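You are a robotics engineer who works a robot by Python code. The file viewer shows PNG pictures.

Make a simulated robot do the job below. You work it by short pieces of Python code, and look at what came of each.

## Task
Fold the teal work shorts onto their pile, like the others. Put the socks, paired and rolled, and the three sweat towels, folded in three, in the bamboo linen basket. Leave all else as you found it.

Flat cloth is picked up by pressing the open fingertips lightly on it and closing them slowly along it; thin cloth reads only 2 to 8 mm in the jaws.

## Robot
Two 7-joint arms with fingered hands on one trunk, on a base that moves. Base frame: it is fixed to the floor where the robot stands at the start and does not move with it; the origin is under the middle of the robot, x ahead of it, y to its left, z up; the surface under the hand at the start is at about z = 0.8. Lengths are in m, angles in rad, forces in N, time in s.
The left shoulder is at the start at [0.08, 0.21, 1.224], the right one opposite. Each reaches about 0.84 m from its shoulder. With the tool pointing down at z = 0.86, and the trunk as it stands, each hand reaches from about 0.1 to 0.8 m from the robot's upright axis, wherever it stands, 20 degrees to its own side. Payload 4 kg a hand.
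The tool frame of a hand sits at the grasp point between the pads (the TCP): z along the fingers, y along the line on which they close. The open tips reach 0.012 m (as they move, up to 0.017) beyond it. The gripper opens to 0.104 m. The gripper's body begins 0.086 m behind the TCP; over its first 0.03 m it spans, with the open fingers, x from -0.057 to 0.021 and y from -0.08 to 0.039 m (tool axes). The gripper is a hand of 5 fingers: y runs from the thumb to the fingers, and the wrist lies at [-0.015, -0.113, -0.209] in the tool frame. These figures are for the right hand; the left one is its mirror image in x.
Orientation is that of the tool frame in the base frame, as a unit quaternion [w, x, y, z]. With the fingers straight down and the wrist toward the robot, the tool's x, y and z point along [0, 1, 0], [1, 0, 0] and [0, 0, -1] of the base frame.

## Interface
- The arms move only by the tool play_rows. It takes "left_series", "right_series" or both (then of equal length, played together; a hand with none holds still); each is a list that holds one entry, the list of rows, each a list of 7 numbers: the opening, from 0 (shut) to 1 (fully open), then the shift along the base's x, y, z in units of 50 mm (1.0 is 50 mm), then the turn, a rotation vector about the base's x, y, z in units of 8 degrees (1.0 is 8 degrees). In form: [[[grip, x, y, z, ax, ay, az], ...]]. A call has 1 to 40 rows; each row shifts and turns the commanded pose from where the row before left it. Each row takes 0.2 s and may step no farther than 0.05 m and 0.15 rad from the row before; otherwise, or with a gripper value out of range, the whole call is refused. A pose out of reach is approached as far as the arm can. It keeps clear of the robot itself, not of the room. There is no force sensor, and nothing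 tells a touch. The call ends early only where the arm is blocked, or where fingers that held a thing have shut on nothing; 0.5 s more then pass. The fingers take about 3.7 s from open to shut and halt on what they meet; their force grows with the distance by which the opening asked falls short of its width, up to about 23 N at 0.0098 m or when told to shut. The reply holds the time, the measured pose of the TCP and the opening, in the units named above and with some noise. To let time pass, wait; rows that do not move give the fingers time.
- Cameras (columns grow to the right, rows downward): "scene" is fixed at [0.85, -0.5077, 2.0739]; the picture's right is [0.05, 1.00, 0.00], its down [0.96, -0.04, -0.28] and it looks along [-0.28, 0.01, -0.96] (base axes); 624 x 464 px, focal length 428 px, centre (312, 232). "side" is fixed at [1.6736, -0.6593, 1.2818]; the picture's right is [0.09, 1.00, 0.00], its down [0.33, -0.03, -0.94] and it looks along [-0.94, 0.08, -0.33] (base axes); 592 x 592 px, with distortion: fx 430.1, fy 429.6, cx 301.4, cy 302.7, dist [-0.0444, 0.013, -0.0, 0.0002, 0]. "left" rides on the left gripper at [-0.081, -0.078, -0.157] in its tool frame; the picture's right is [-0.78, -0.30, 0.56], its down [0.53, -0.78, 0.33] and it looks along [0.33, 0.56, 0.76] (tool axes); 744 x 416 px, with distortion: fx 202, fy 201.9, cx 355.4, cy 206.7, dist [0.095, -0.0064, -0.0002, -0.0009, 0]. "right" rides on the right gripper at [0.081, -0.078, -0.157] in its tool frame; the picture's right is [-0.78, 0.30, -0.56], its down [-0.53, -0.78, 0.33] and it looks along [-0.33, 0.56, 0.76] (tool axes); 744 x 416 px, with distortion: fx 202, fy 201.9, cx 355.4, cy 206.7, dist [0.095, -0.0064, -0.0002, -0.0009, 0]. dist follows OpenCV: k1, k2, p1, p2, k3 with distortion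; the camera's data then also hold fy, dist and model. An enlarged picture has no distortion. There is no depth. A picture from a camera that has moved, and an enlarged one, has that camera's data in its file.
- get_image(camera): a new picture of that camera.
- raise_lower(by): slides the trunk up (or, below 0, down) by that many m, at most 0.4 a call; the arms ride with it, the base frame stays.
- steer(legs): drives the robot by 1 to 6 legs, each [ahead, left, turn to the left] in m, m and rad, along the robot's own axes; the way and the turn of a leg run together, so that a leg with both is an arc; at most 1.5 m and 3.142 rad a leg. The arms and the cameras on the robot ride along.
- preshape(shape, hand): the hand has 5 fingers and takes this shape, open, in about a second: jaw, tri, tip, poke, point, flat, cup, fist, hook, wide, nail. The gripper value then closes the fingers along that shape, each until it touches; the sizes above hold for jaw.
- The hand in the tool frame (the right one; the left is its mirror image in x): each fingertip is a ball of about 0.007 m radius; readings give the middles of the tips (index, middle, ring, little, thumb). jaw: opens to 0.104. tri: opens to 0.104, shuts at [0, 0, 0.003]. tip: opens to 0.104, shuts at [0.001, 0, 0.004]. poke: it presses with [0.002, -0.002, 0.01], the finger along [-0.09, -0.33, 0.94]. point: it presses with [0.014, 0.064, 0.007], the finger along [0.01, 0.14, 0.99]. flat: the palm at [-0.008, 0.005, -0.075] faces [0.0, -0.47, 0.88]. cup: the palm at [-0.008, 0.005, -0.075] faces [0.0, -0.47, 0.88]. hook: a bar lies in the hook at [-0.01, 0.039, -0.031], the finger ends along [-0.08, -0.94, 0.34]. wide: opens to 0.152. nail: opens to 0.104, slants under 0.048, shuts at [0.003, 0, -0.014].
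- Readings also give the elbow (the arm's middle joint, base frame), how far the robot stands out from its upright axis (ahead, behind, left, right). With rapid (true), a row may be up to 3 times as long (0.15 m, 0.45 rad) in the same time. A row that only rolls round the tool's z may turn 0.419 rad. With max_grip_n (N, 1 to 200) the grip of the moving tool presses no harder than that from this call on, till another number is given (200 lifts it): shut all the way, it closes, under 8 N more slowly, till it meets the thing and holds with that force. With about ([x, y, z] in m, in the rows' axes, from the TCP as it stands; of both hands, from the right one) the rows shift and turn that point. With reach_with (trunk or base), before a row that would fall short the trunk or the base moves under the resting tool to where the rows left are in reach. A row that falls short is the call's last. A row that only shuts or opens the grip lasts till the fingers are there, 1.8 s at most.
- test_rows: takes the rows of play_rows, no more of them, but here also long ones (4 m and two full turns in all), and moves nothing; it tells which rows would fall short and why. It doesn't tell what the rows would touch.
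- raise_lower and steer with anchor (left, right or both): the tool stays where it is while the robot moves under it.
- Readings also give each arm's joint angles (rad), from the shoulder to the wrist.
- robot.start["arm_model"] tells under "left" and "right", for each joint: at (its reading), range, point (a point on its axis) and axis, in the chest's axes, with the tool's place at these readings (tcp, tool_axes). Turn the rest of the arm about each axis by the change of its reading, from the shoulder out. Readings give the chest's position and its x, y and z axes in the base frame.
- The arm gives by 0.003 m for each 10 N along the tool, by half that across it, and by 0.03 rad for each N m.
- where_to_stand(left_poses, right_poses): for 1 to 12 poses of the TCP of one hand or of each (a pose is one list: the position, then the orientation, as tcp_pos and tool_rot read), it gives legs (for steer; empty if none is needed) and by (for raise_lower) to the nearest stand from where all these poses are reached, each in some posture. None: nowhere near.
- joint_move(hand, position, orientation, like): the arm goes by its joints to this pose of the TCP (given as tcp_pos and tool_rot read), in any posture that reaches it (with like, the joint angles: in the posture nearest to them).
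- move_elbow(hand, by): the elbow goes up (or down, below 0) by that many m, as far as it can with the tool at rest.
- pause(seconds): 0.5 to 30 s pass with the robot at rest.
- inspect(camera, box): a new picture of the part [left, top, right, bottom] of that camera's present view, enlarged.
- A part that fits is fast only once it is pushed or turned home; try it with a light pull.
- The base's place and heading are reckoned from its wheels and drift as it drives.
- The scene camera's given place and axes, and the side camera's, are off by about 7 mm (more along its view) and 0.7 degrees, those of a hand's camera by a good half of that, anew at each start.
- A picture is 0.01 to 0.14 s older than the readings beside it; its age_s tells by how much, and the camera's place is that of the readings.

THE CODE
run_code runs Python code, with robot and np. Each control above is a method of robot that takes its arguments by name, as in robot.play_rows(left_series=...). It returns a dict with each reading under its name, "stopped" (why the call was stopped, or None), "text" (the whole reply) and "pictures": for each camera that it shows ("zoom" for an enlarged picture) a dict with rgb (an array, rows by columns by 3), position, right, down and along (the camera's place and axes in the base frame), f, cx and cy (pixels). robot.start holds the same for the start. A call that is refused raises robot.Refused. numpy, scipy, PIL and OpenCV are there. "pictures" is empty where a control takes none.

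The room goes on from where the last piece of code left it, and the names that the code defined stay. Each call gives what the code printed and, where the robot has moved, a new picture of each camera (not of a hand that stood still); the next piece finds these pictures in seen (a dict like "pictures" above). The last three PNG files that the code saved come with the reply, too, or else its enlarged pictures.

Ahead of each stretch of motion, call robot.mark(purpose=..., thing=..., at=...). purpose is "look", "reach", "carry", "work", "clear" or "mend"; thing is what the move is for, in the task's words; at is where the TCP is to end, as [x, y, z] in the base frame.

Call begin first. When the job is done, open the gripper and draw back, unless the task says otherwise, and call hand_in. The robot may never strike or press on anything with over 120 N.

Request:
begin()

```text
The code runs in /workdir/runs/start0.
clock: 0.0
left_tcp_pos: [0.493, -0.0292, 1.0233]
left_tool_rot: [-0.001, 0.707, 0.707, 0.001]
left_grip_width: 0.1037
left_shape: jaw
left_fingertips: [[-0.0063, 0.0573, 0.0037], [0.0109, 0.0589, 0.0032], [0.0272, 0.0596, -0.0001], [0.0433, 0.0566, -0.0194], [-0.0002, -0.0587, 0.0019]]
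left_joint angles: [-1.049, 0.841, 0.56, 1.676, -0.719, -1.707, 0.157]
left_elbow: [0.177, 0.021, 1.012]
right_tcp_pos: [0.3051, -0.3878, 0.9605]
right_tool_rot: [-0.001, 0.706, 0.708, -0.001]
right_grip_width: 0.1037
right_shape: jaw
right_fingertips: [[0.0059, 0.0581, 0.0036], [-0.0114, 0.0592, 0.0041], [-0.0278, 0.0588, -0.0006], [-0.0428, 0.0571, -0.0191], [0.0002, -0.0594, 0.0017]]
right_joint angles: [1.733, 0.286, -0.752, 2.234, 0.757, -1.895, -0.51]
right_elbow: [0.055, -0.277, 0.932]
trunk travel left (down, up): [-0.599, 0.241]
robot x, y, heading: [0.0014, -0.0007, -0.001]
stands out: [0.57, 0.27, 0.3, 0.45]
chest position: [0.0021, -0.0016, 1.2243]
chest axes: [[1.0, 0.0, -0.0017], [0.0, 1.0, 0.0013], [0.0017, -0.0013, 1.0]]
at 0 s; pictures: scene, right, left, side
```

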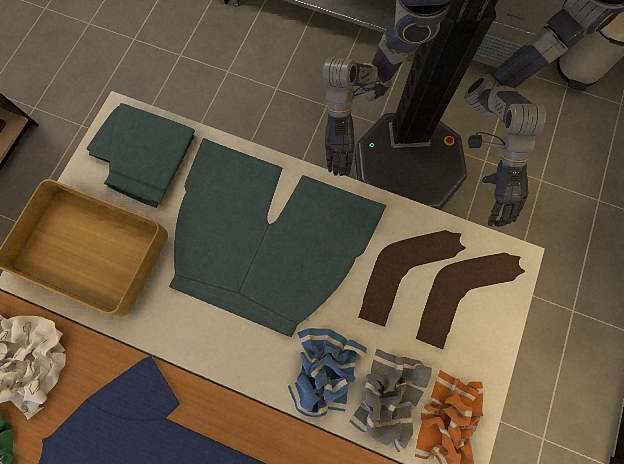

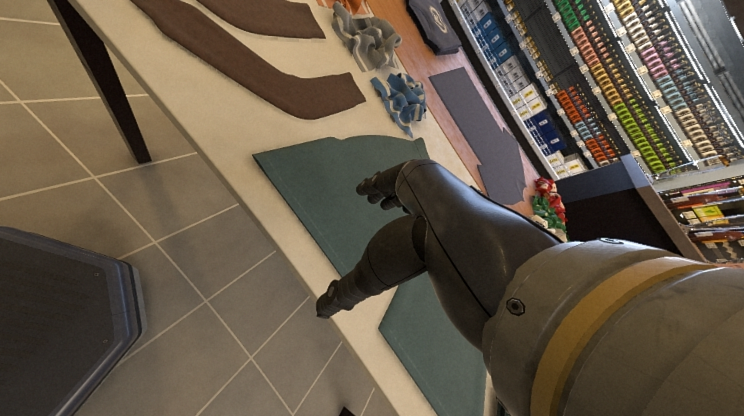

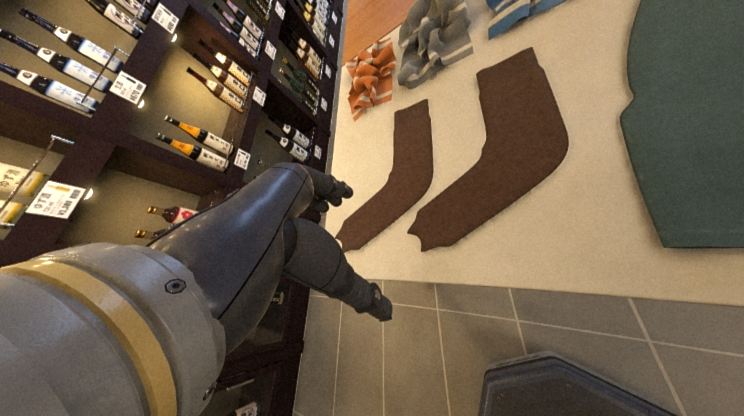

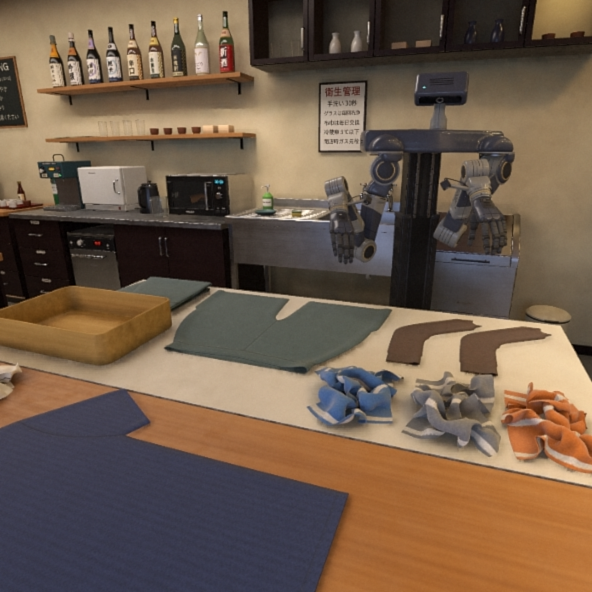

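```python
import numpy as np, cv2, json
from PIL import Image
print(robot.start.keys())
for k,v in robot.start['pictures'].items():
    print(k,{a:(b if a!='rgb' else b.shape) for a,b in v.items()})
print(robot.start['arm_model'])
r=robot.inspect(camera='scene',box=[70,85,220,225])
Image.fromarray(r['pictures']['zoom']['rgb']).save('z1.png')
print({a:(b if a!='rgb' else b.shape) for a,b in r['pictures']['zoom'].items()})
r=robot.inspect(camera='scene',box=[150,120,410,350])
Image.fromarray(r['pictures']['zoom']['rgb']).save('z2.png')
r=robot.inspect(camera='scene',box=[280,310,500,464])
Image.fromarray(r['pictures']['zoom']['rgb']).save('z3.png')
```

```text
dict_keys(['stopped', 'text', 'clock', 'left_tcp_pos', 'left_tool_rot', 'left_grip_width', 'left_shape', 'left_fingertips', 'left_joint angles', 'left_elbow', 'right_tcp_pos', 'right_tool_rot', 'right_grip_width', 'right_shape', 'right_fingertips', 'right_joint angles', 'right_elbow', 'trunk travel left (down, up)', 'robot x, y, heading', 'stands out', 'chest position', 'chest axes', 'pictures', 'arm_model'])
scene {'position': array([ 0.85  , -0.5077,  2.0739]), 'right': array([0.0465, 0.9989, 0.    ]), 'down': array([ 0.9603, -0.0447, -0.2755]), 'along': array([-0.2752,  0.0128, -0.9613]), 'f': 428.0, 'cx': 312.0, 'cy': 232.0, 'age_s': 0.026, 'rgb': (464, 624, 3)}
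right {'position': array([ 0.2284, -0.3063,  1.1178]), 'right': array([ 0.2985, -0.7761,  0.5556]), 'down': array([-0.7764, -0.536 , -0.3316]), 'along': array([ 0.5551, -0.3324, -0.7625]), 'f': 202.0, 'cx': 355.4, 'cy': 206.7, 'fy': 201.9, 'dist': array([ 0.095 , -0.0064, -0.0002, -0.0009,  0.    ]), 'model': 'radial', 'age_s': 0.022, 'rgb': (416, 744, 3)}
left {'position': array([ 0.4161, -0.1112,  1.1802]), 'right': array([-0.2957, -0.7755, -0.5578]), 'down': array([-0.7773,  0.5347, -0.3315]), 'along': array([ 0.5554,  0.3356, -0.7609]), 'f': 202.0, 'cx': 355.4, 'cy': 206.7, 'fy': 201.9, 'dist': array([ 0.095 , -0.0064, -0.0002, -0.0009,  0.    ]), 'model': 'radial', 'age_s': 0.027, 'rgb': (416, 744, 3)}
side {'position': array([ 1.6736, -0.6593,  1.2818]), 'right': array([0.0888, 0.9961, 0.    ]), 'down': array([ 0.3264, -0.0291, -0.9448]), 'along': array([-0.9411,  0.0839, -0.3277]), 'f': 430.1, 'cx': 301.4, 'cy': 302.7, 'fy': 429.6, 'dist': array([-0.0444,  0.013 , -0.    ,  0.0002,  0.    ]), 'model': 'radial', 'age_s': 0.019, 'rgb': (592, 592, 3)}
{'left': {'at': [-1.04859, 0.84195, 0.5599, 1.67552, -0.71855, -1.70693, 0.15778], 'range': [[-1.8675, 1.8675], [-1.15192, 2.16421], [-2.56563, 2.56563], [0.03491, 2.56563], [-2.86234, 2.86234], [-2.00713, 2.00713], [-3.00197, 3.00197]], 'point': [[0.0778, 0.2117, 0.0699], [0.0779, 0.2116, -0.0001], [0.1115, 0.1534, -0.0599], [0.1751, 0.0219, -0.2121], [0.2331, 0.0204, -0.133], [0.3754, -0.0111, 0.0097], [0.4177, -0.0112, -0.0461]], 'axis': [[-0.0017, 0.0013, 1.0], [-0.8667, -0.4988, -0.0008], [-0.3732, 0.6475, 0.6645], [-0.5587, -0.7286, 0.3962], [-0.6976, 0.1545, -0.6996], [-0.1252, -0.9877, -0.0932], [-0.6043, 0.0014, 0.7968]], 'slides': [False, False, False, False, False, False, False], 'tcp': [0.4895, -0.0265, -0.1991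], 'tool_axes': [[0.0, 1.0, -0.0018], [1.0, 0.0, 0.0031], [0.0031, -0.0018, -1.0]]}, 'right': {'at': [1.73294, 0.28588, -0.75189, 2.23385, 0.75712, -1.89455, -0.50911], 'range': [[-1.8675, 1.8675], [-1.15192, 2.16421], [-2.56563, 2.56563], [0.03491, 2.56563], [-2.86234, 2.86234], [-2.00713, 2.00713], [-3.00197, 3.00197]], 'point': [[0.0778, -0.2083, 0.0705], [0.0779, -0.2084, 0.0005], [0.074, -0.2335, -0.0858], [0.0536, -0.2762, -0.2914], [0.0924, -0.3061, -0.2064], [0.188, -0.3998, -0.0526], [0.2302, -0.3999, -0.1084]], 'axis': [[0.0017, -0.0013, -1.0], [-0.9869, 0.1614, -0.0019], [-0.0439, -0.2795, -0.9591], [-0.8269, -0.5285, 0.1919], [0.4688, -0.4597, 0.7543], [-0.3878, -0.8743, -0.2918], [0.6032, -0.0014, -0.7976]], 'slides': [False, False, False, False, False, False, False], 'tcp': [0.3018, -0.3852, -0.2616], 'tool_axes': [[-0.0011, 1.0, -0.0025], [1.0, 0.0011, 0.0018], [0.0018, -0.0025, -1.0]]}}
{'position': array([ 0.85  , -0.5077,  2.0739]), 'right': array([0.0465, 0.9989, 0.    ]), 'down': array([ 0.9603, -0.0447, -0.2755]), 'along': array([-0.2752,  0.0128, -0.9613]), 'f': 1418.6, 'cx': 865.5, 'cy': 487.2, 'age_s': 0.026, 'rgb': (464, 624, 3)}
at 0 s; pictures: z1.png, z2.png, z3.png
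```

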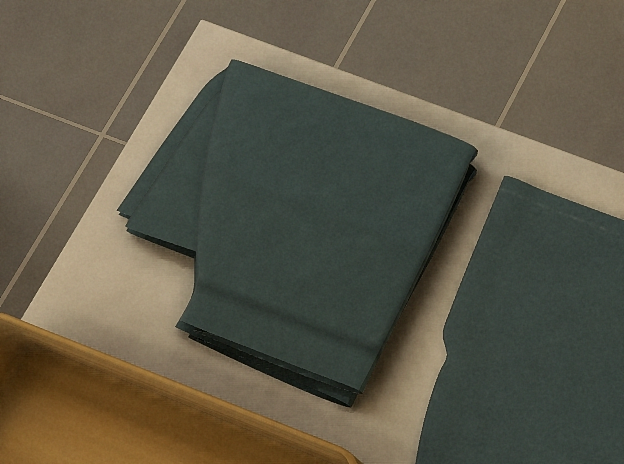

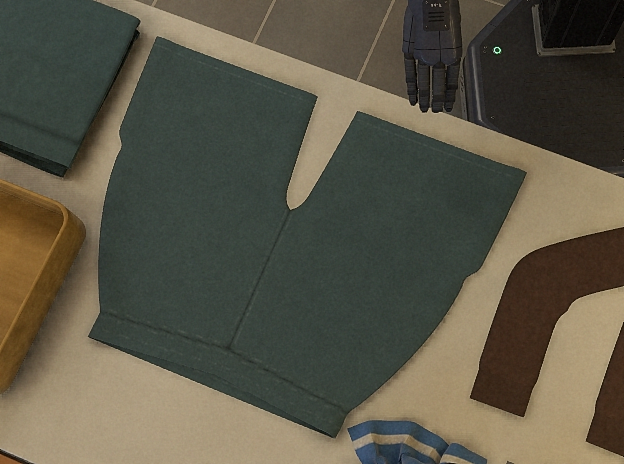

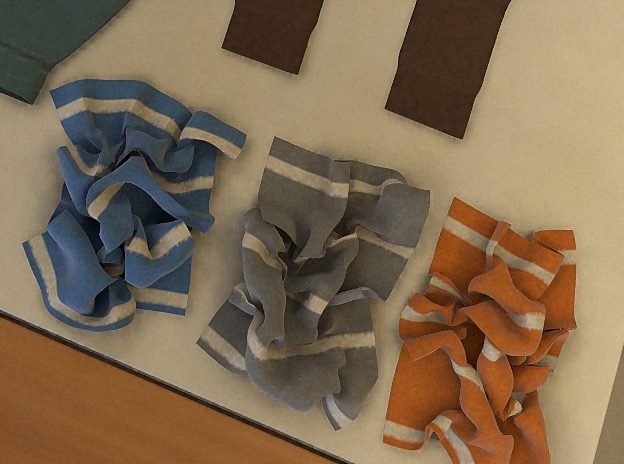

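```python
from scipy.spatial.transform import Rotation as Rot
def ray(c,u,v):
    fx=c['f']; fy=c.get('fy',fx)
    if 'dist' in c and c['dist'] is not None:
        K=np.array([[fx,0,c['cx']],[0,fy,c['cy']],[0,0,1.]])
        p=cv2.undistortPointsIter(np.array([[[u,v]]],float),K,np.array(c['dist'],float),None,None,(3,100,1e-9))[0,0]
        x,y=p
    else:
        x=(u-c['cx'])/fx; y=(v-c['cy'])/fy
    d=x*np.array(c['right'])+y*np.array(c['down'])+np.array(c['along'])
    return np.array(c['position']),d/np.linalg.norm(d)
def bp(c,u,v,z):
    o,d=ray(c,u,v); return o+d*(z-o[2])/d[2]
def proj(c,P):
    P=np.asarray(P,float); q=P-np.array(c['position'])
    X=q@np.array(c['right']); Y=q@np.array(c['down']); Z=q@np.array(c['along'])
    x=X/Z;y=Y/Z
    if 'dist' in c and c['dist'] is not None:
        k1,k2,p1,p2,k3=c['dist']; r2=x*x+y*y; s=1+k1*r2+k2*r2**2+k3*r2**3
        x,y=x*s+2*p1*x*y+p2*(r2+2*x*x), y*s+p1*(r2+2*y*y)+2*p2*x*y
        bad=(Z<=0)|(r2>6)
        x=np.where(bad,-99,x)
    return np.stack([c['cx']+c['f']*x,c['cy']+c.get('fy',c['f'])*y],-1)
def tri(obs):
    A=np.zeros((3,3));b=np.zeros(3);R=[]
    for c,u,v in obs:
        o,d=ray(c,u,v);M=np.eye(3)-np.outer(d,d);A+=M;b+=M@o;R.append((o,M))
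    p=np.linalg.solve(A,b);return p,[round(float(np.linalg.norm(M@(p-o))),4) for o,M in R]
def zoom(cam,box,name=None):
    r=robot.inspect(camera=cam,box=[int(round(b)) for b in box]);c=r['pictures']['zoom']
    if name: Image.fromarray(c['rgb']).save(name)
    return c
S0=robot.start['pictures']
za=zoom('side',[100,240,230,340],'z1.png')
zb=zoom('side',[290,340,592,490],'z2.png')
zc=zoom('side',[0,260,200,400],'z3.png')
for nm,(s,d) in dict(tabRcorner=((544,248),(561,325)),hemL=((385,206),(391,310)),waistL=((293,337),(303,373)),waistR=((169,286),(164,348)),sockcuff=((358,318),(386,362))).items():
    print(nm,tri([(S0['scene'],*s),(S0['side'],*d)]))
```

```text
tabRcorner (array([0.57061309, 0.21702124, 0.80273055]), [0.0018, 0.0018])
hemL (array([ 0.41415034, -0.25905941,  0.80963608]), [0.0002, 0.0002])
waistL (array([ 0.79754196, -0.56879067,  0.80446618]), [0.0087, 0.0087])
waistR (array([ 0.63419193, -0.924241  ,  0.80601317]), [0.0008, 0.0008])
sockcuff (array([ 0.75315905, -0.36915602,  0.80140554]), [0.0006, 0.0006])
at 0 s; pictures: z1.png, z2.png, z3.png
```

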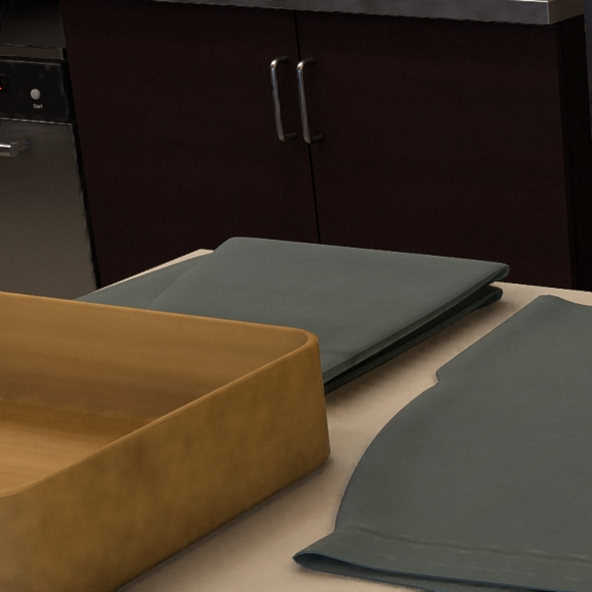

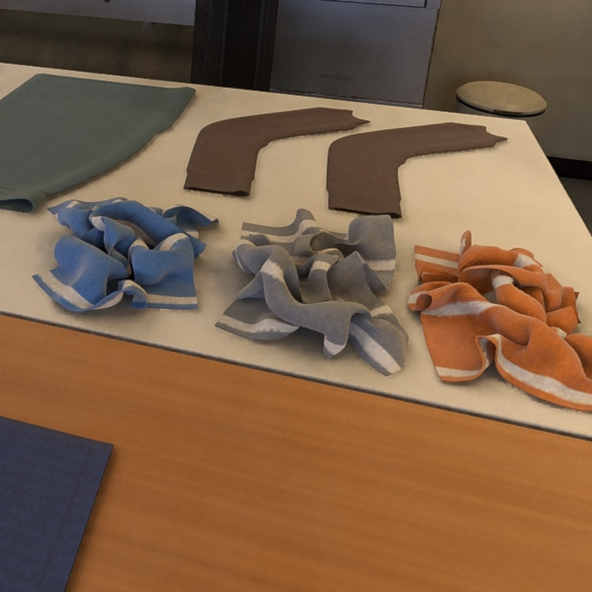

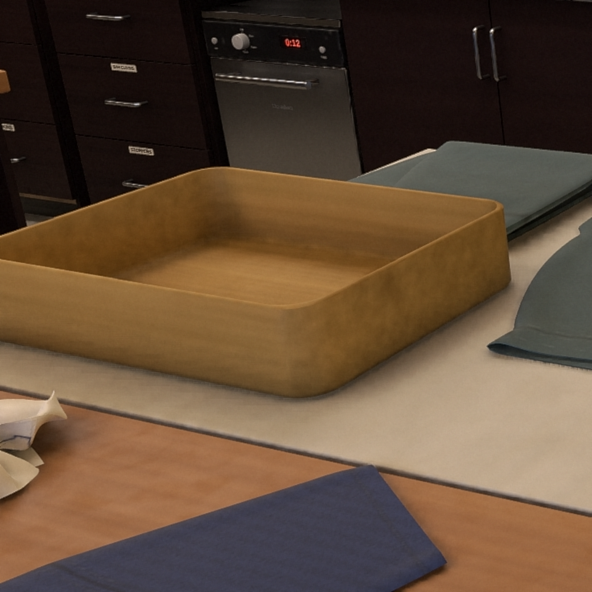

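```python
ZT=0.80
sc=S0['scene']
for uv in [(544,248),(112,91),(491,463),(1,289),(355,447)]:
    print(uv,bp(sc,*uv,ZT))
A=bp(sc,544,248,ZT);B=bp(sc,112,91,ZT)
ey=(A-B);L=np.linalg.norm(ey);ey/=L; ex=np.array([ey[1],-ey[0],0])
print(L,ex,ey,np.degrees(np.arctan2(ex[1],ex[0])))
```

```text
(544, 248) [0.56929158 0.2168199  0.8       ]
(112, 91) [-0.04745438 -1.15047415  0.8       ]
(491, 463) [ 1.15130822 -0.04124437  0.8       ]
(1, 289) [ 0.61883455 -1.42546473  0.8       ]
(355, 447) [ 1.09542776 -0.40262919  0.8       ]
1.4999561951031768 [ 0.91155598 -0.41117598  0.        ] [0.41117598 0.91155598 0.        ] -24.27872965309539
at 0 s; pictures: none, as the robot has not moved
```

```python
O=(A+B)/2; O[2]=0
TH=np.arctan2(ex[1],ex[0])
RT=np.array([ex,ey,[0,0,1.]]).T
def W(p): return O+RT@np.asarray(p,float)     # table -> world
def T(p): return RT.T@(np.asarray(p,float)-O)
def ortho_from(cams,u0,u1,v0,v1,z=ZT,ppm=1000,grid=0.05,name=None,marks=None):
    # picture: up = +u (away from the robot), left = +v
    H=int((u1-u0)*ppm);Wd=int((v1-v0)*ppm)
    uu,vv=np.meshgrid(u1-(np.arange(H)+.5)/ppm,v1-(np.arange(Wd)+.5)/ppm,indexing='ij')
    P=O+uu[...,None]*ex+vv[...,None]*ey+np.array([0,0,z])
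    out=np.zeros((H,Wd,3),np.uint8)
    for c in cams:
        q=proj(c,P).astype(np.float32)-0.5
        h,w=c['rgb'].shape[:2]
        m=(q[...,0]>=0)&(q[...,0]<=w-1)&(q[...,1]>=0)&(q[...,1]<=h-1)
        im=cv2.remap(np.ascontiguousarray(c['rgb']),q[...,0],q[...,1],cv2.INTER_CUBIC)
        out[m]=im[m]
    raw=out.copy()
    out=np.clip(255*(out/255.)**0.75,0,255).astype(np.uint8)
    if grid:
        ov=out.copy()
        for u in np.arange(np.ceil(u0/grid-1e-6)*grid,u1,grid):
            y=int((u1-u)*ppm);cv2.line(ov,(0,y),(Wd,y),(255,255,255),1)
        for v in np.arange(np.ceil(v0/grid-1e-6)*grid,v1,grid):
            x=int((v1-v)*ppm);cv2.line(ov,(x,0),(x,H),(255,255,255),1)
        out=cv2.addWeighted(ov,.25,out,.75,0)
        for u in np.arange(np.ceil(u0/grid-1e-6)*grid,u1,grid):
            y=int((u1-u)*ppm);cv2.putText(out,'%.2f'%u,(2,y-2),0,0.4,(255,255,0),1,cv2.LINE_AA)
        for v in np.arange(np.ceil(v0/grid-1e-6)*grid,v1,grid):
            x=int((v1-v)*ppm);cv2.putText(out,'%.2f'%v,(x-16,12),0,0.38,(0,255,255),1,cv2.LINE_AA)
    for m in (marks or []):
        cv2.drawMarker(out,(int((v1-m[1])*ppm),int((u1-m[0])*ppm)),(255,0,255),cv2.MARKER_CROSS,12,1)
    if name: Image.fromarray(out).save(name)
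    return raw
def tiles(u0,u1,v0,v1,cam='scene',step=0.35,z=ZT):
    base=S0[cam];cs=[]
    nu=max(1,int(np.ceil((u1-u0)/step-1e-6)));nv=max(1,int(np.ceil((v1-v0)/step-1e-6)))
    h,w=base['rgb'].shape[:2]
    for i in range(nu):
        for j in range(nv):
            pts=np.array([W([u0+(u1-u0)*(i+a)/nu,v0+(v1-v0)*(j+b)/nv,z]) for a in(0,1) for b in(0,1)])
            q=proj(base,pts);lo=np.maximum(q.min(0)-2,0);hi=np.minimum(q.max(0)+2,[w,h])
            if (hi-lo).min()<10: continue
            cs.append(zoom(cam,[lo[0],lo[1],hi[0],hi[1]]))
    return cs
def top(u0,u1,v0,v1,name='top.png',z=ZT,ppm=None,step=0.35,grid=0.05,marks=None,cam='scene'):
    ppm=ppm or min(1200/(v1-v0),1000/(u1-u0),2500)
    cs=tiles(u0,u1,v0,v1,cam,step,z)
    ortho_from(cs,u0,u1,v0,v1,z,ppm,grid,name,marks);return cs
C0=top(-0.05,0.75,-0.8,0.8,'top.png',ppm=1000)
ortho_from(C0,-0.02,0.68,0.1,0.78,ppm=1500,name='topL.png')
ortho_from(C0,-0.02,0.68,-0.78,0.25,ppm=1300,name='topR.png');
print(T([0,0,0]))
```

```text
[-0.42979001  0.3182556   0.        ]
at 0 s; pictures: top.png, topL.png, topR.png
```

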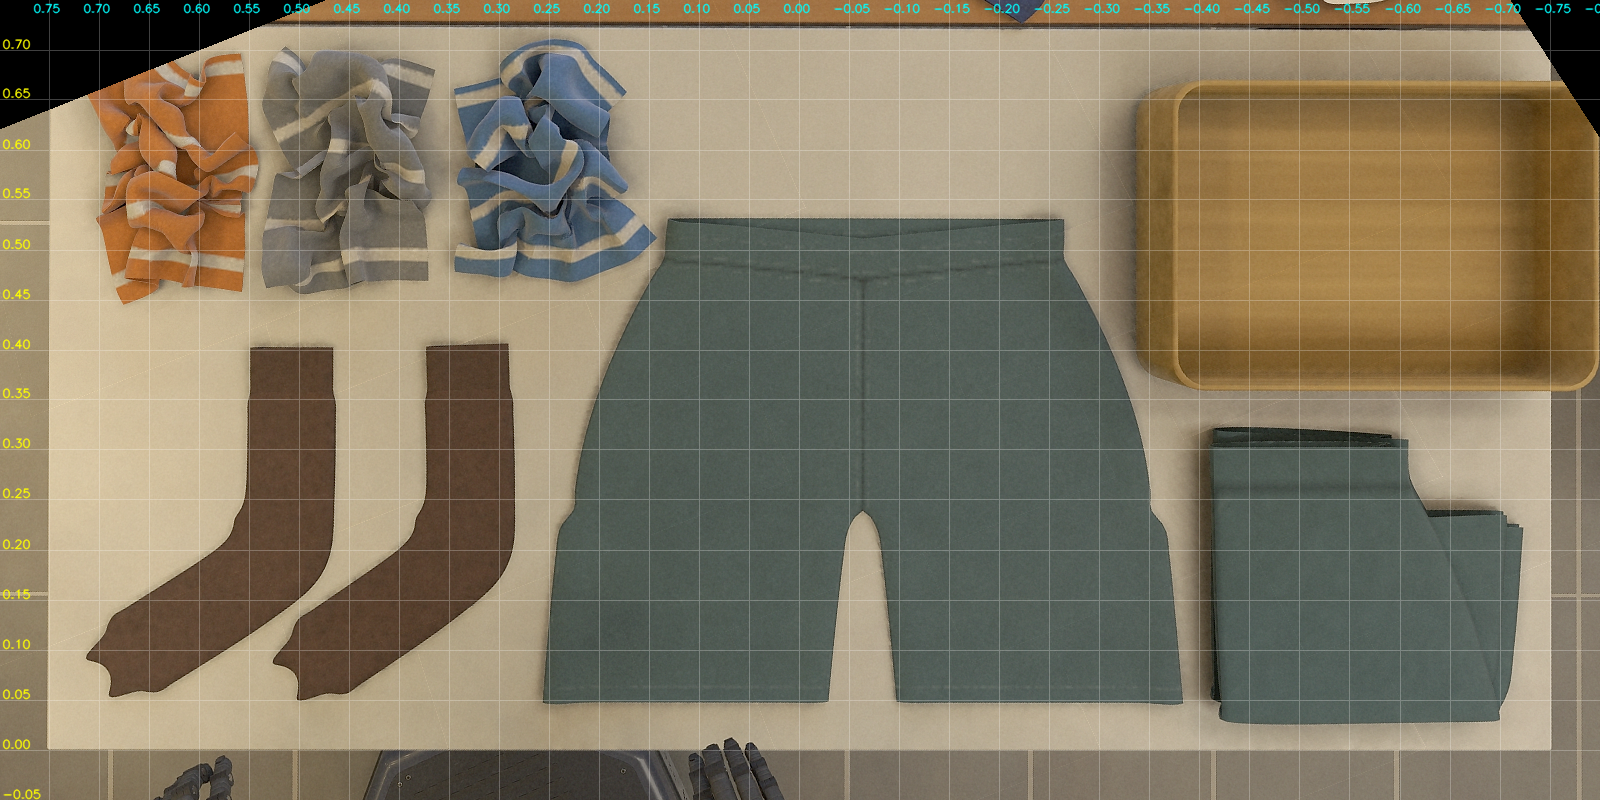

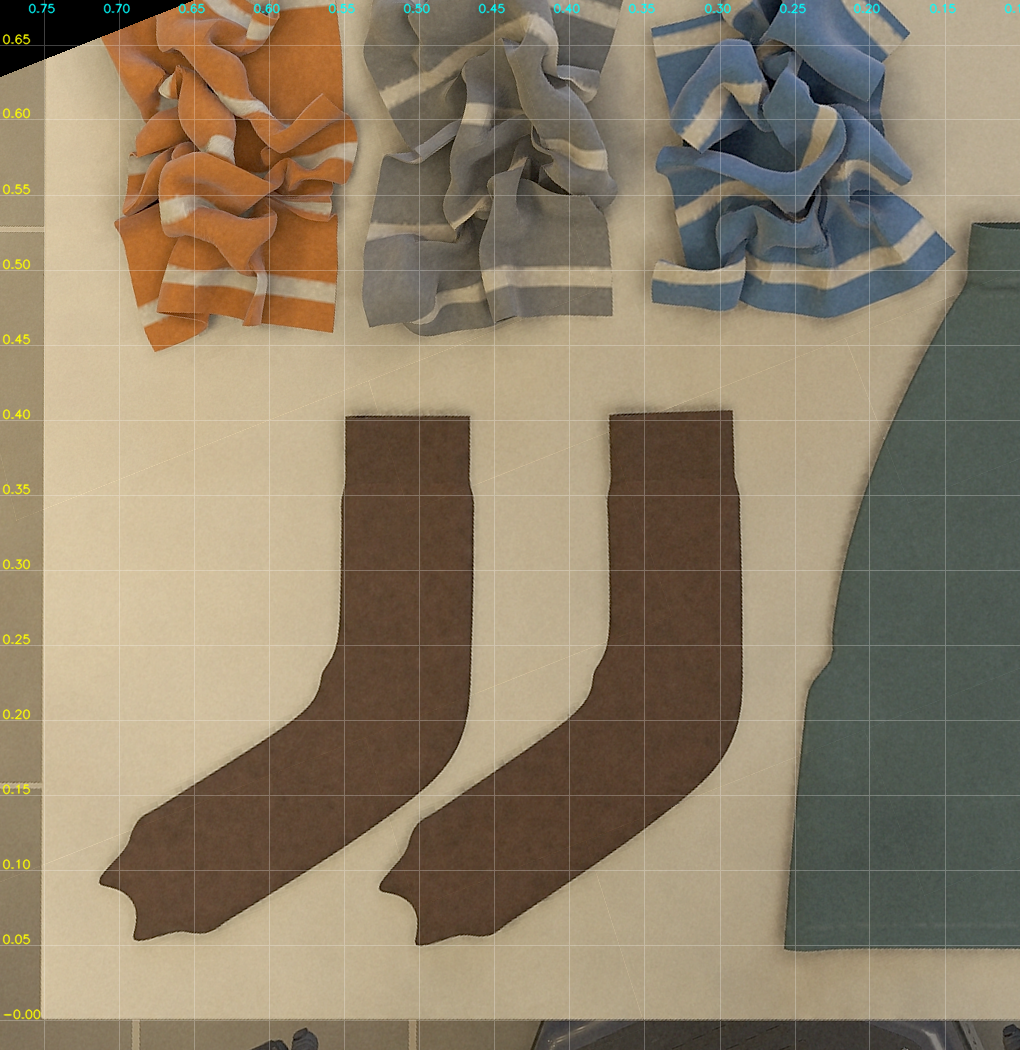

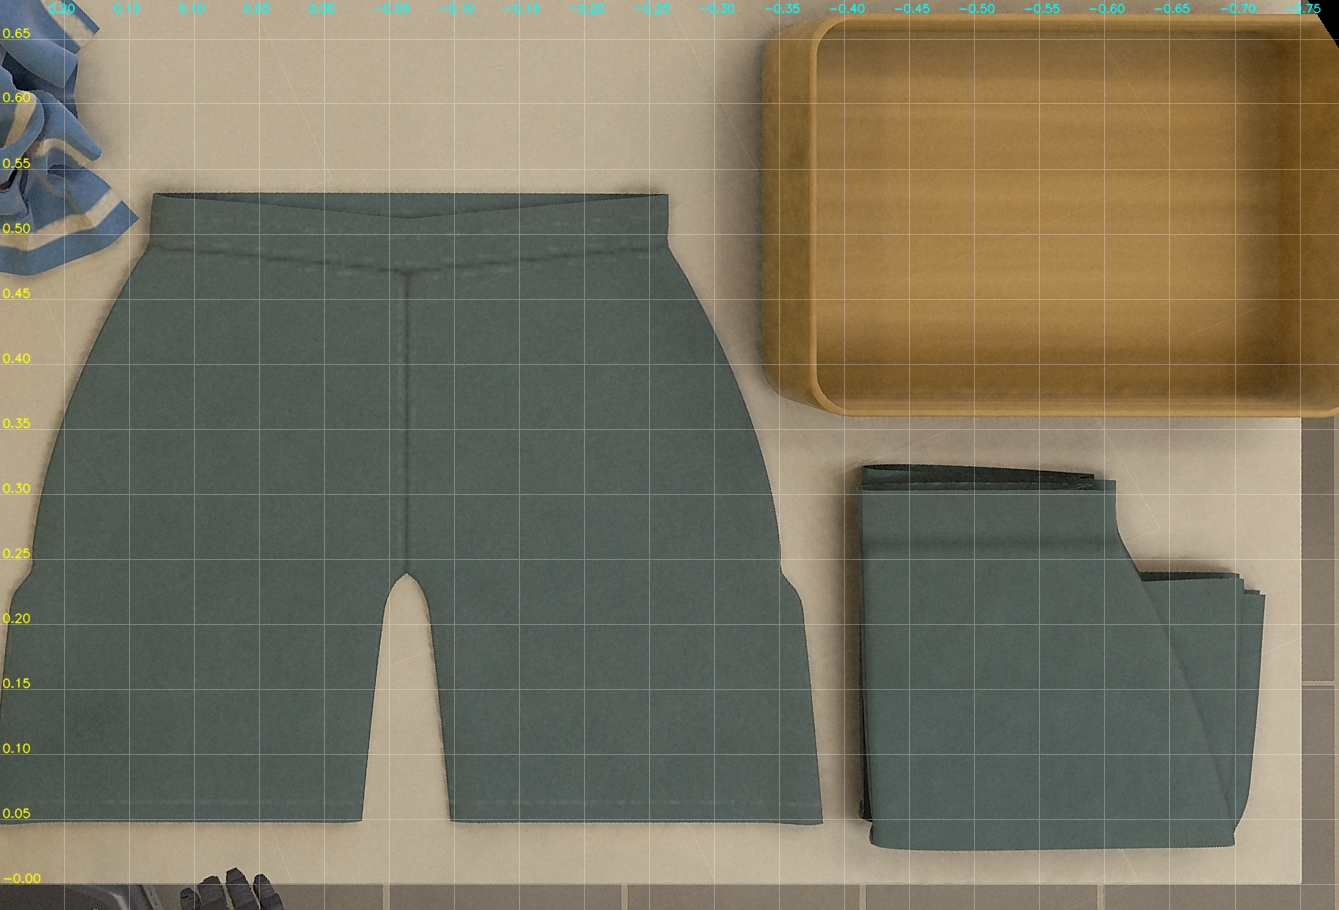

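```python
import time
def q2R(q): return Rot.from_quat([q[1],q[2],q[3],q[0]]).as_matrix()
def R2q(R):
    x,y,z,w=Rot.from_matrix(R).as_quat();return [float(w),float(x),float(y),float(z)]
ST=dict(robot.start)
def tipsW(h,st=None):
    st=st or ST
    return np.array(st[h+'_tcp_pos'])+np.array(st[h+'_fingertips'])@q2R(st[h+'_tool_rot']).T
def draw(c,pts,col=(255,0,255),r=0.007):
    im=np.clip(255*(c['rgb']/255.)**0.6,0,255).astype(np.uint8).copy()
    for p in pts:
        q=proj(c,p);d=(np.array(p)-c['position'])@c['along']
        cv2.circle(im,(int(q[0]*16),int(q[1]*16)),int(16*c['f']*r/d),col,1,cv2.LINE_AA,4)
    return im
ims=[]
for cam in ['scene','side']:
    row=[]
    for h in ['left','right']:
        tp=tipsW(h);q=proj(S0[cam],tp).mean(0)
        c=zoom(cam,[q[0]-45,q[1]-40,q[0]+45,q[1]+40]);row.append(cv2.resize(draw(c,tp),None,fx=1,fy=1))
    ims.append(np.hstack(row))
Image.fromarray(ims[0]).save('a.png');Image.fromarray(ims[1]).save('b.png')
row=[]
for h in ['left','right']:
    tp=tipsW(h);q=proj(S0[h],tp).mean(0)
    c=zoom(h,[q[0]-130,q[1]-70,q[0]+130,q[1]+130]);row.append(draw(c,tp))
Image.fromarray(np.hstack(row)).save('c.png')
```

```text
at 0 s; pictures: a.png, b.png, c.png
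```

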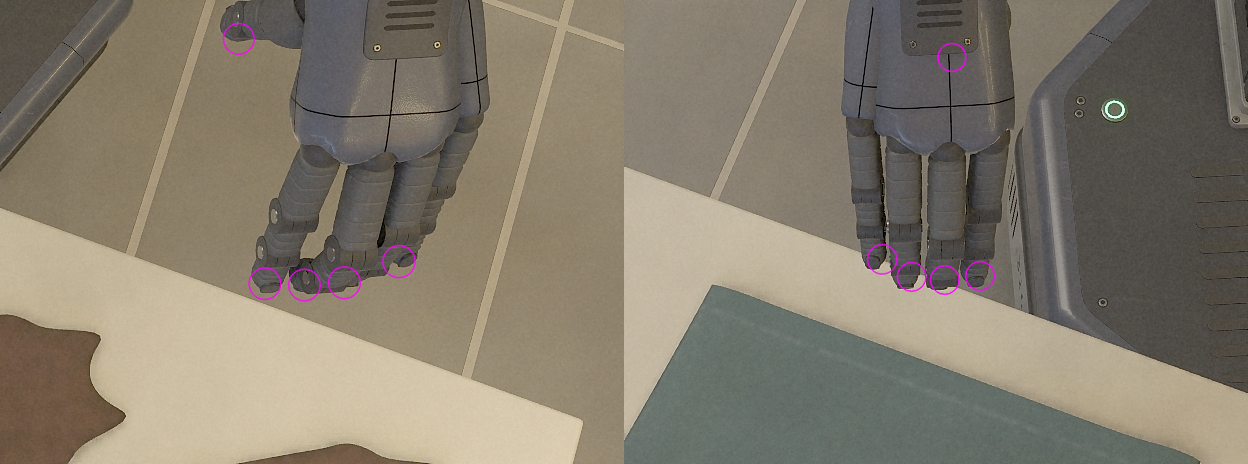

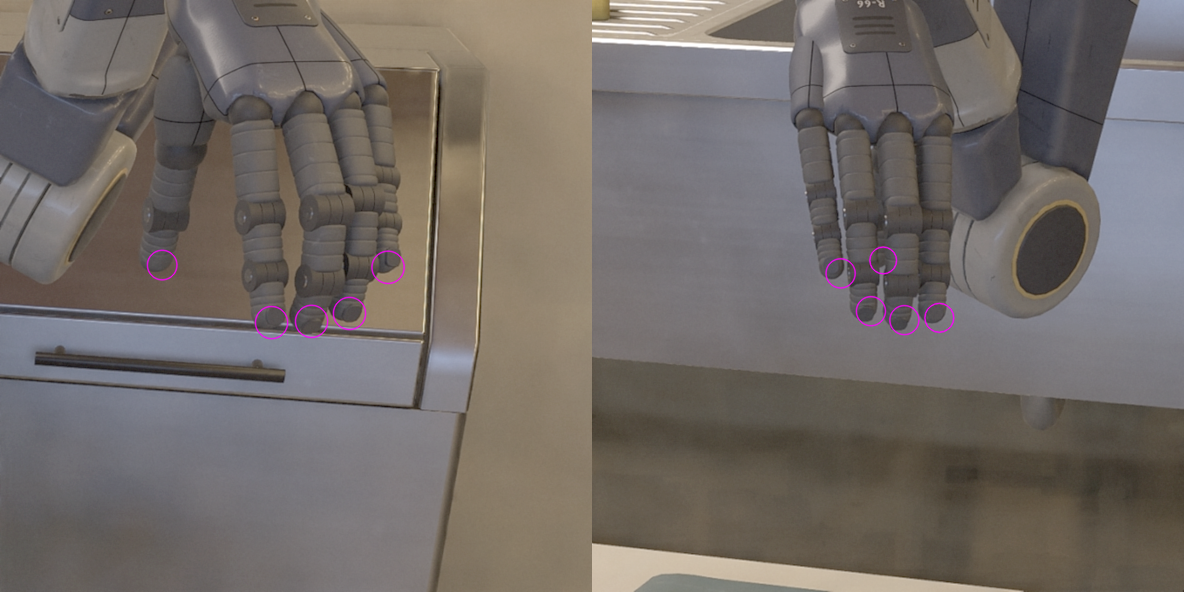

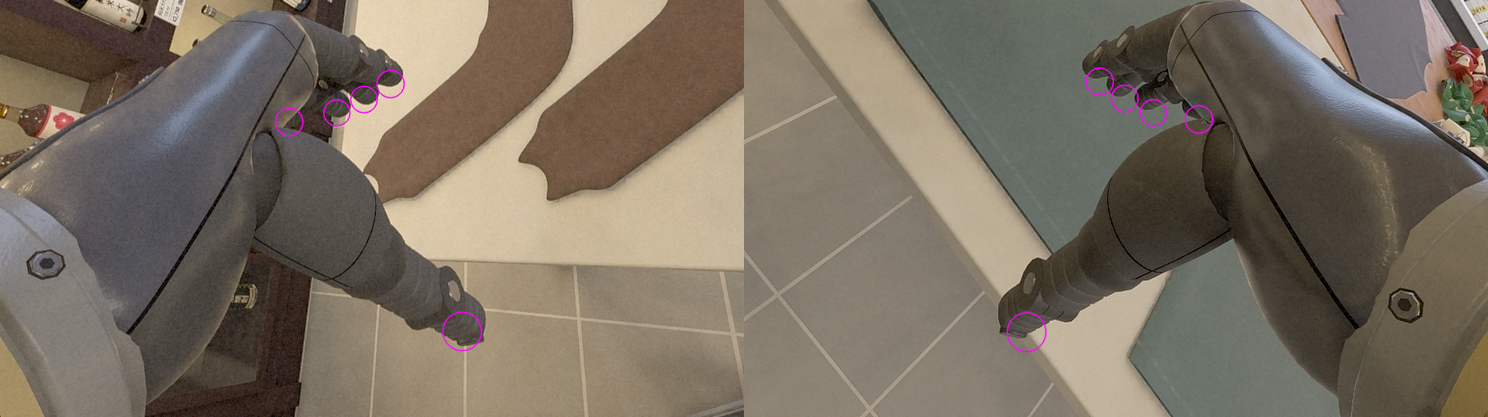

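```python
feat={'s1cuffL':(0.403,0.549),'s1cuffR':(0.403,0.466),'s2cuffL':(0.404,0.373),'s2cuffR':(0.407,0.292),
's2toeA':(0.089,0.527),'s2toeB':(0.050,0.502),'s1toeB':(0.054,0.690),'hemLo':(0.047,0.256),'hemLi':(0.048,-0.029),'hemRi':(0.048,-0.098),'hemRo':(0.046,-0.383),'waistL':(0.531,0.131),'waistR':(0.531,-0.265),'tabL':(0,0.75)}
ZZ={}
for cam in ['scene','side','left','right']:
    h,w=S0[cam]['rgb'].shape[:2]
    for k,(u,v) in feat.items():
        q=proj(S0[cam],W([u,v,0.802]))
        s={'scene':14,'side':14,'left':16,'right':16}[cam]
        if s<q[0]<w-s and s<q[1]<h-s:
            ZZ[cam,k]=zoom(cam,[q[0]-s,q[1]-s,q[0]+s,q[1]+s])
# local orthos, 60 mm square
rows=[]
for cam in ['scene','side','left','right']:
    row=[]
    for k,(u,v) in feat.items():
        if (cam,k) in ZZ:
            im=ortho_from([ZZ[cam,k]],u-.025,u+.025,v-.025,v+.025,z=0.802,ppm=2400,grid=0)
            im=cv2.resize(im,(120,120));im=np.clip(255*(im/255.)**0.6,0,255).astype(np.uint8)
            cv2.drawMarker(im,(60,60),(255,0,255),0,10,1)
        else: im=np.zeros((120,120,3),np.uint8)
        cv2.putText(im,k,(2,10),0,.35,(255,255,0));im[:,-1]=255;im[-1]=255
        row.append(im)
    rows.append(np.hstack(row))
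Image.fromarray(np.vstack(rows)).save('a.png')
```

```text
at 0 s; pictures: a.png
```

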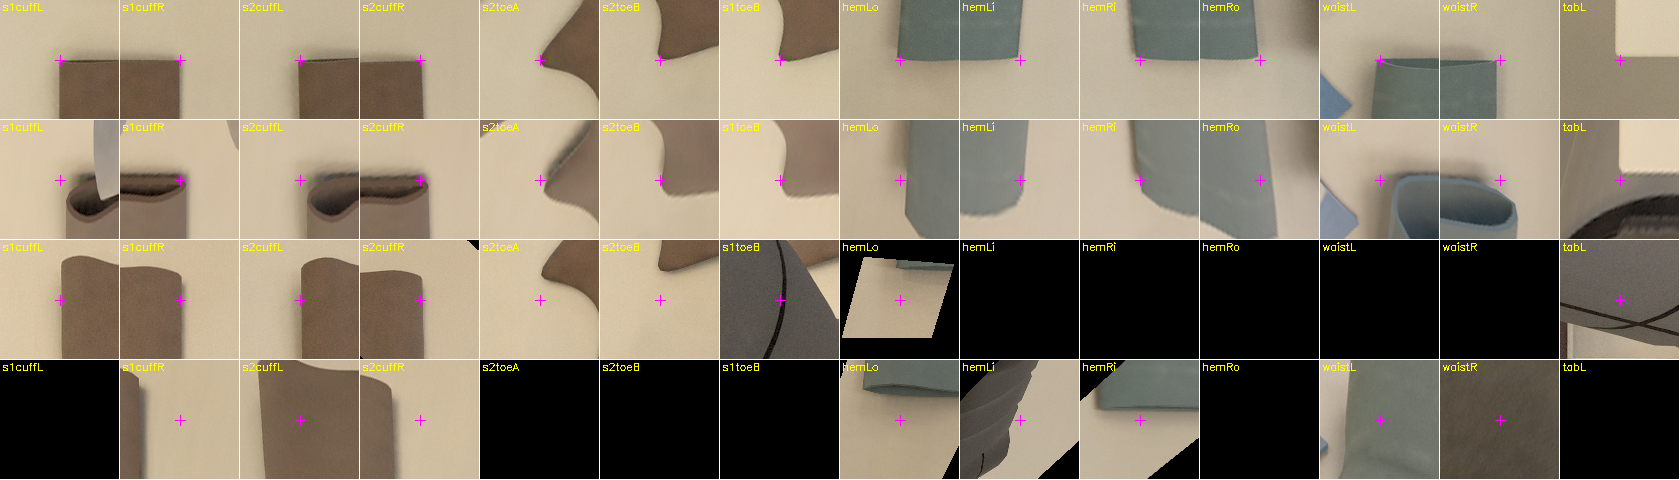

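```python
from scipy.optimize import least_squares
obs={'scene':dict(s1cuffL=(60,61),s1cuffR=(60,61),s2cuffL=(59,61),s2cuffR=(61,61),s2toeA=(59,61),s2toeB=(59,59),s1toeB=(59,59),hemLo=(58,58),hemLi=(58,58),hemRi=(56,57),waistL=(55,59),waistR=(56,59),tabL=(56,55)),
'side':dict(s1cuffL=(67,80),s1cuffR=(66,63),s2cuffL=(67,80),s2cuffR=(67,64),s2toeA=(64,69),s2toeB=(64,73),s1toeB=(64,73),hemLo=(65,96),hemLi=(59,85),hemRi=(60,72),waistL=(72,66),waistR=(76,95),tabL=(60,52)),
'left':dict(s1cuffL=(62,22),s1cuffR=(62,35),s2cuffL=(61,24),s2cuffR=(61,37),s2toeA=(61,35),s2toeB=(59,29),hemLo=(56,23)),
'right':dict(s1cuffR=(18,16),s2cuffR=(32,28),hemLo=(23,27),hemRi=(18,47))}
OBS=[]
for cam,d in obs.items():
    for k,(px,py) in d.items():
        u,v=feat[k];P=W([u+(60-py)/2400,v+(60-px)/2400,0.802])
        OBS.append((cam,k,P))
def adj(c,x):
    # x: shift (3) and turn (3) in the camera's own axes
    Rc=np.array([c['right'],c['down'],c['along']]).T
    R2=Rc@Rot.from_rotvec(x[3:6]).as_matrix();d=dict(c)
    d['position']=np.array(c['position'])+Rc@x[:3];d['right'],d['down'],d['along']=R2.T
    return d
names=sorted({k for _,k,_ in OBS});cams=['scene','side','left','right']
tipobs=[]
for cam,h,off in [('scene','left',(0,-0.001)),('scene','right',(-0.002,-0.001)),('side','left',(-0.001,-0.002)),('side','right',(-0.002,-0.002))]:
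    P=tipsW(h)[1];c=S0[cam];tipobs.append((cam,P,P+off[0]*c['right']+off[1]*c['down']))
def res(x):
    cs={c:adj(S0[c],x[6*i:6*i+6]) for i,c in enumerate(cams)};pts=dict(zip(names,x[24:-1].reshape(-1,3)));r=[]
    for cam,k,P in OBS:
        d=np.linalg.norm(P-S0[cam]['position'])/S0[cam]['f']
        r+=list((proj(cs[cam],pts[k])-proj(S0[cam],P))*d/0.0012)
    for cam,P,Pv in tipobs:
        d=np.linalg.norm(P-S0[cam]['position'])/S0[cam]['f']
        r+=list((proj(cs[cam],P)-proj(S0[cam],Pv))*d/0.002)
    for i,c in enumerate(cams):
        s=1 if i<2 else .55
        r+=list(x[6*i:6*i+3]/(np.array([.004,.004,.008])*s))+list(x[6*i+3:6*i+6]/(0.007*s))
    for k in names: r.append((pts[k][2]-x[-1]-(0 if k=='tabL' else 0.004))/(0.0007 if k=='tabL' else 0.002))
    return np.array(r)
x0=np.r_[np.zeros(24),np.array([W([*feat[k],0.803]) for k in names]).ravel(),0.8]
s=least_squares(res,x0,loss='soft_l1');x=s.x
cov=np.linalg.inv(s.jac.T@s.jac)
print('cost',s.cost,'zt',x[-1],np.sqrt(cov[-1,-1]))
for i,c in enumerate(cams):print(c,np.round(x[6*i:6*i+6],4))
for k,p in zip(names,x[24:-1].reshape(-1,3)):print(k,np.round(T(p),4),feat[k])
CAL={c:x[6*i:6*i+6].copy() for i,c in enumerate(cams)}
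```

```text
cost 19.047835894304903 zt 0.8010648978982592 0.001989409748107528
scene [ 0.     -0.0013  0.0069 -0.0019  0.0014  0.0051]
side [ 0.0014 -0.0015  0.0016 -0.0025  0.001  -0.0004]
left [-0.001   0.0053 -0.004  -0.0032 -0.0002  0.0029]
right [ 0.0023  0.0045 -0.0016 -0.0119  0.0012 -0.0078]
hemLi [ 0.0507 -0.0228  0.8048] (0.048, -0.029)
hemLo [0.0534 0.2591 0.8076] (0.047, 0.256)
hemRi [ 0.0505 -0.0916  0.8028] (0.048, -0.098)
s1cuffL [0.4054 0.5463 0.8068] (0.403, 0.549)
s1cuffR [0.4044 0.4651 0.8034] (0.403, 0.466)
s1toeB [0.0603 0.6884 0.8052] (0.054, 0.69)
s2cuffL [0.4056 0.3725 0.8064] (0.404, 0.373)
s2cuffR [0.4075 0.2916 0.8029] (0.407, 0.292)
s2toeA [0.0921 0.527  0.8034] (0.089, 0.527)
s2toeB [0.0549 0.5022 0.8045] (0.05, 0.502)
tabL [0.0068 0.7515 0.8013] (0, 0.75)
waistL [0.5313 0.1316 0.8039] (0.531, 0.131)
waistR [ 0.5283 -0.2591  0.8072] (0.531, -0.265)
at 0 s; pictures: none, as the robot has not moved
```

```python
ZT=0.801
def cal(cam,c): return adj(c,CAL[cam])
def zoom(cam,box,name=None):
    r=robot.inspect(camera=cam,box=[int(round(b)) for b in box]);c=cal(cam,r['pictures']['zoom'])
    if name: Image.fromarray(bright(c['rgb'])).save(name)
    return c
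def bright(im,g=0.7): return np.clip(255*(im/255.)**g,0,255).astype(np.uint8)
def pic(cam):
    r=robot.get_image(camera=cam);return cal(cam,r['pictures'][cam])
RAW0=robot.start['pictures'];S0={k:cal(k,v) for k,v in RAW0.items()}
C0=[cal('scene',c) for c in C0]
A=bp(S0['scene'],*proj(RAW0['scene'],W([0.002,0.7517,0.802])),ZT)
cz=zoom('scene',[100,80,124,102],'a.png')
print(A,T(A))
AM=robot.start['arm_model']
def fk(h,q,full=False):
    m=AM[h];R=np.eye(3);t=np.zeros(3);pts=[];axs=[]
    for i in range(7):
        p=np.array(m['point'][i]);a=np.array(m['axis'][i]);a=a/np.linalg.norm(a)
        pts.append(R@p+t);axs.append(R@a)
        th=q[i]-m['at'][i];K=np.array([[0,-a[2],a[1]],[a[2],0,-a[0]],[-a[1],a[0],0]])
        Ri=np.eye(3)+np.sin(th)*K+(1-np.cos(th))*K@K
        t=R@(p-Ri@p)+t;R=R@Ri
    P=R@np.array(m['tcp'])+t;Rt=R@np.array(m['tool_axes']).T
    return (P,Rt,np.array(pts),np.array(axs)) if full else (P,Rt)
def ik(h,P,R,q0,it=60):
    q=np.array(q0,float);rg=np.array(AM[h]['range']);mid=rg.mean(1);half=(rg[:,1]-rg[:,0])/2
    for i in range(it):
        p,r,pts,axs=fk(h,q,True)
        e=np.r_[P-p,0.25*Rot.from_matrix(R@r.T).as_rotvec()]
        if np.linalg.norm(e)<3e-4 and i>3:break
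        J=np.vstack([np.cross(axs,p-pts).T,0.25*axs.T])
        Ji=J.T@np.linalg.inv(J@J.T+2e-4*np.eye(6))
        s=(q-mid)/half
        dq=Ji@e+(np.eye(7)-Ji@J)@(-0.15*s**5)
        dq*=min(1,0.3/np.abs(dq).max());q=np.clip(q+dq,rg[:,0]+.02,rg[:,1]-.02)
    return q,np.linalg.norm(e)
for h in['left','right']:
    p,r=fk(h,ST[h+'_joint angles']);print(p+ST['chest position'],ST[h+'_tcp_pos'])
print(ST['text'])
```

```text
[0.57619473 0.2155612  0.801     ] [0.00681015 0.75166914 0.801     ]
[ 0.49141165 -0.02788954  1.02490233] [0.493, -0.0292, 1.0233]
[ 0.30379069 -0.38681085  0.96268478] [0.3051, -0.3878, 0.9605]
clock: 0.0
left_tcp_pos: [0.493, -0.0292, 1.0233]
left_tool_rot: [-0.001, 0.707, 0.707, 0.001]
left_grip_width: 0.1037
left_shape: jaw
left_fingertips: [[-0.0063, 0.0573, 0.0037], [0.0109, 0.0589, 0.0032], [0.0272, 0.0596, -0.0001], [0.0433, 0.0566, -0.0194], [-0.0002, -0.0587, 0.0019]]
left_joint angles: [-1.049, 0.841, 0.56, 1.676, -0.719, -1.707, 0.157]
left_elbow: [0.177, 0.021, 1.012]
right_tcp_pos: [0.3051, -0.3878, 0.9605]
right_tool_rot: [-0.001, 0.706, 0.708, -0.001]
right_grip_width: 0.1037
right_shape: jaw
right_fingertips: [[0.0059, 0.0581, 0.0036], [-0.0114, 0.0592, 0.0041], [-0.0278, 0.0588, -0.0006], [-0.0428, 0.0571, -0.0191], [0.0002, -0.0594, 0.0017]]
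right_joint angles: [1.733, 0.286, -0.752, 2.234, 0.757, -1.895, -0.51]
right_elbow: [0.055, -0.277, 0.932]
trunk travel left (down, up): [-0.599, 0.241]
robot x, y, heading: [0.0014, -0.0007, -0.001]
stands out: [0.57, 0.27, 0.3, 0.45]
chest position: [0.0021, -0.0016, 1.2243]
chest axes: [[1.0, 0.0, -0.0017], [0.0, 1.0, 0.0013], [0.0017, -0.0013, 1.0]]
at 0 s; pictures: a.png
```

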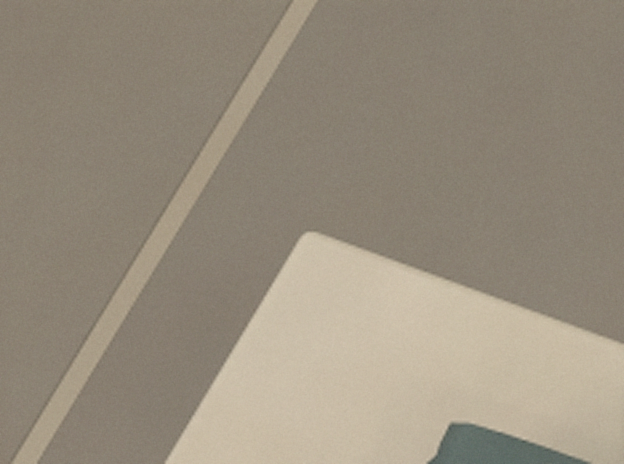

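```python
B=bp(cz,308,229,ZT)
ey=(A-B);L=np.linalg.norm(ey);ey/=L; ex=np.array([ey[1],-ey[0],0])
O=(A+B)/2;O[2]=0;TH=np.arctan2(ex[1],ex[0]);RT=np.array([ex,ey,[0,0,1.]]).T
print(L,O,np.degrees(TH),T([0,0,0]))
ortho_from(C0,-0.05,0.75,-0.8,0.8,z=0.805,ppm=1000,name='top.png')
zoom('scene',[200,0,624,260],'a.png')
im=np.hstack([bright(RAW0['right']['rgb'],.5),bright(RAW0['left']['rgb'],.5)]);Image.fromarray(im).save('b.png')
for uv in [(150,161),(138,162)]: print('leg',T(bp(S0['right'],*uv,0)))
for uv in [(223,2),(237,4)]: print('sink leg',T(bp(S0['scene'],*uv,0)))
print('bin',T(bp(S0['scene'],575,85,0)))
print('sidetable',T(bp(S0['scene'],38,125,0)),T(bp(S0['scene'],38,125,0.7)))
```

```text
1.4935518530791156 [ 0.26510544 -0.46333329  0.        ] -24.618634688881976 [-0.43402129  0.31077991  0.        ]
leg [0.06320297 0.69627783 0.        ]
leg [0.03125809 0.70338487 0.        ]
sink leg [-1.12258569 -1.02873469  0.        ]
sink leg [-1.13996075 -0.94556917  0.        ]
bin [-1.33029967  1.03167004  0.        ]
sidetable [-0.01187415 -1.61414214  0.        ] [ 0.17744528 -0.99922763  0.7       ]
at 0 s; pictures: top.png, a.png, b.png
```

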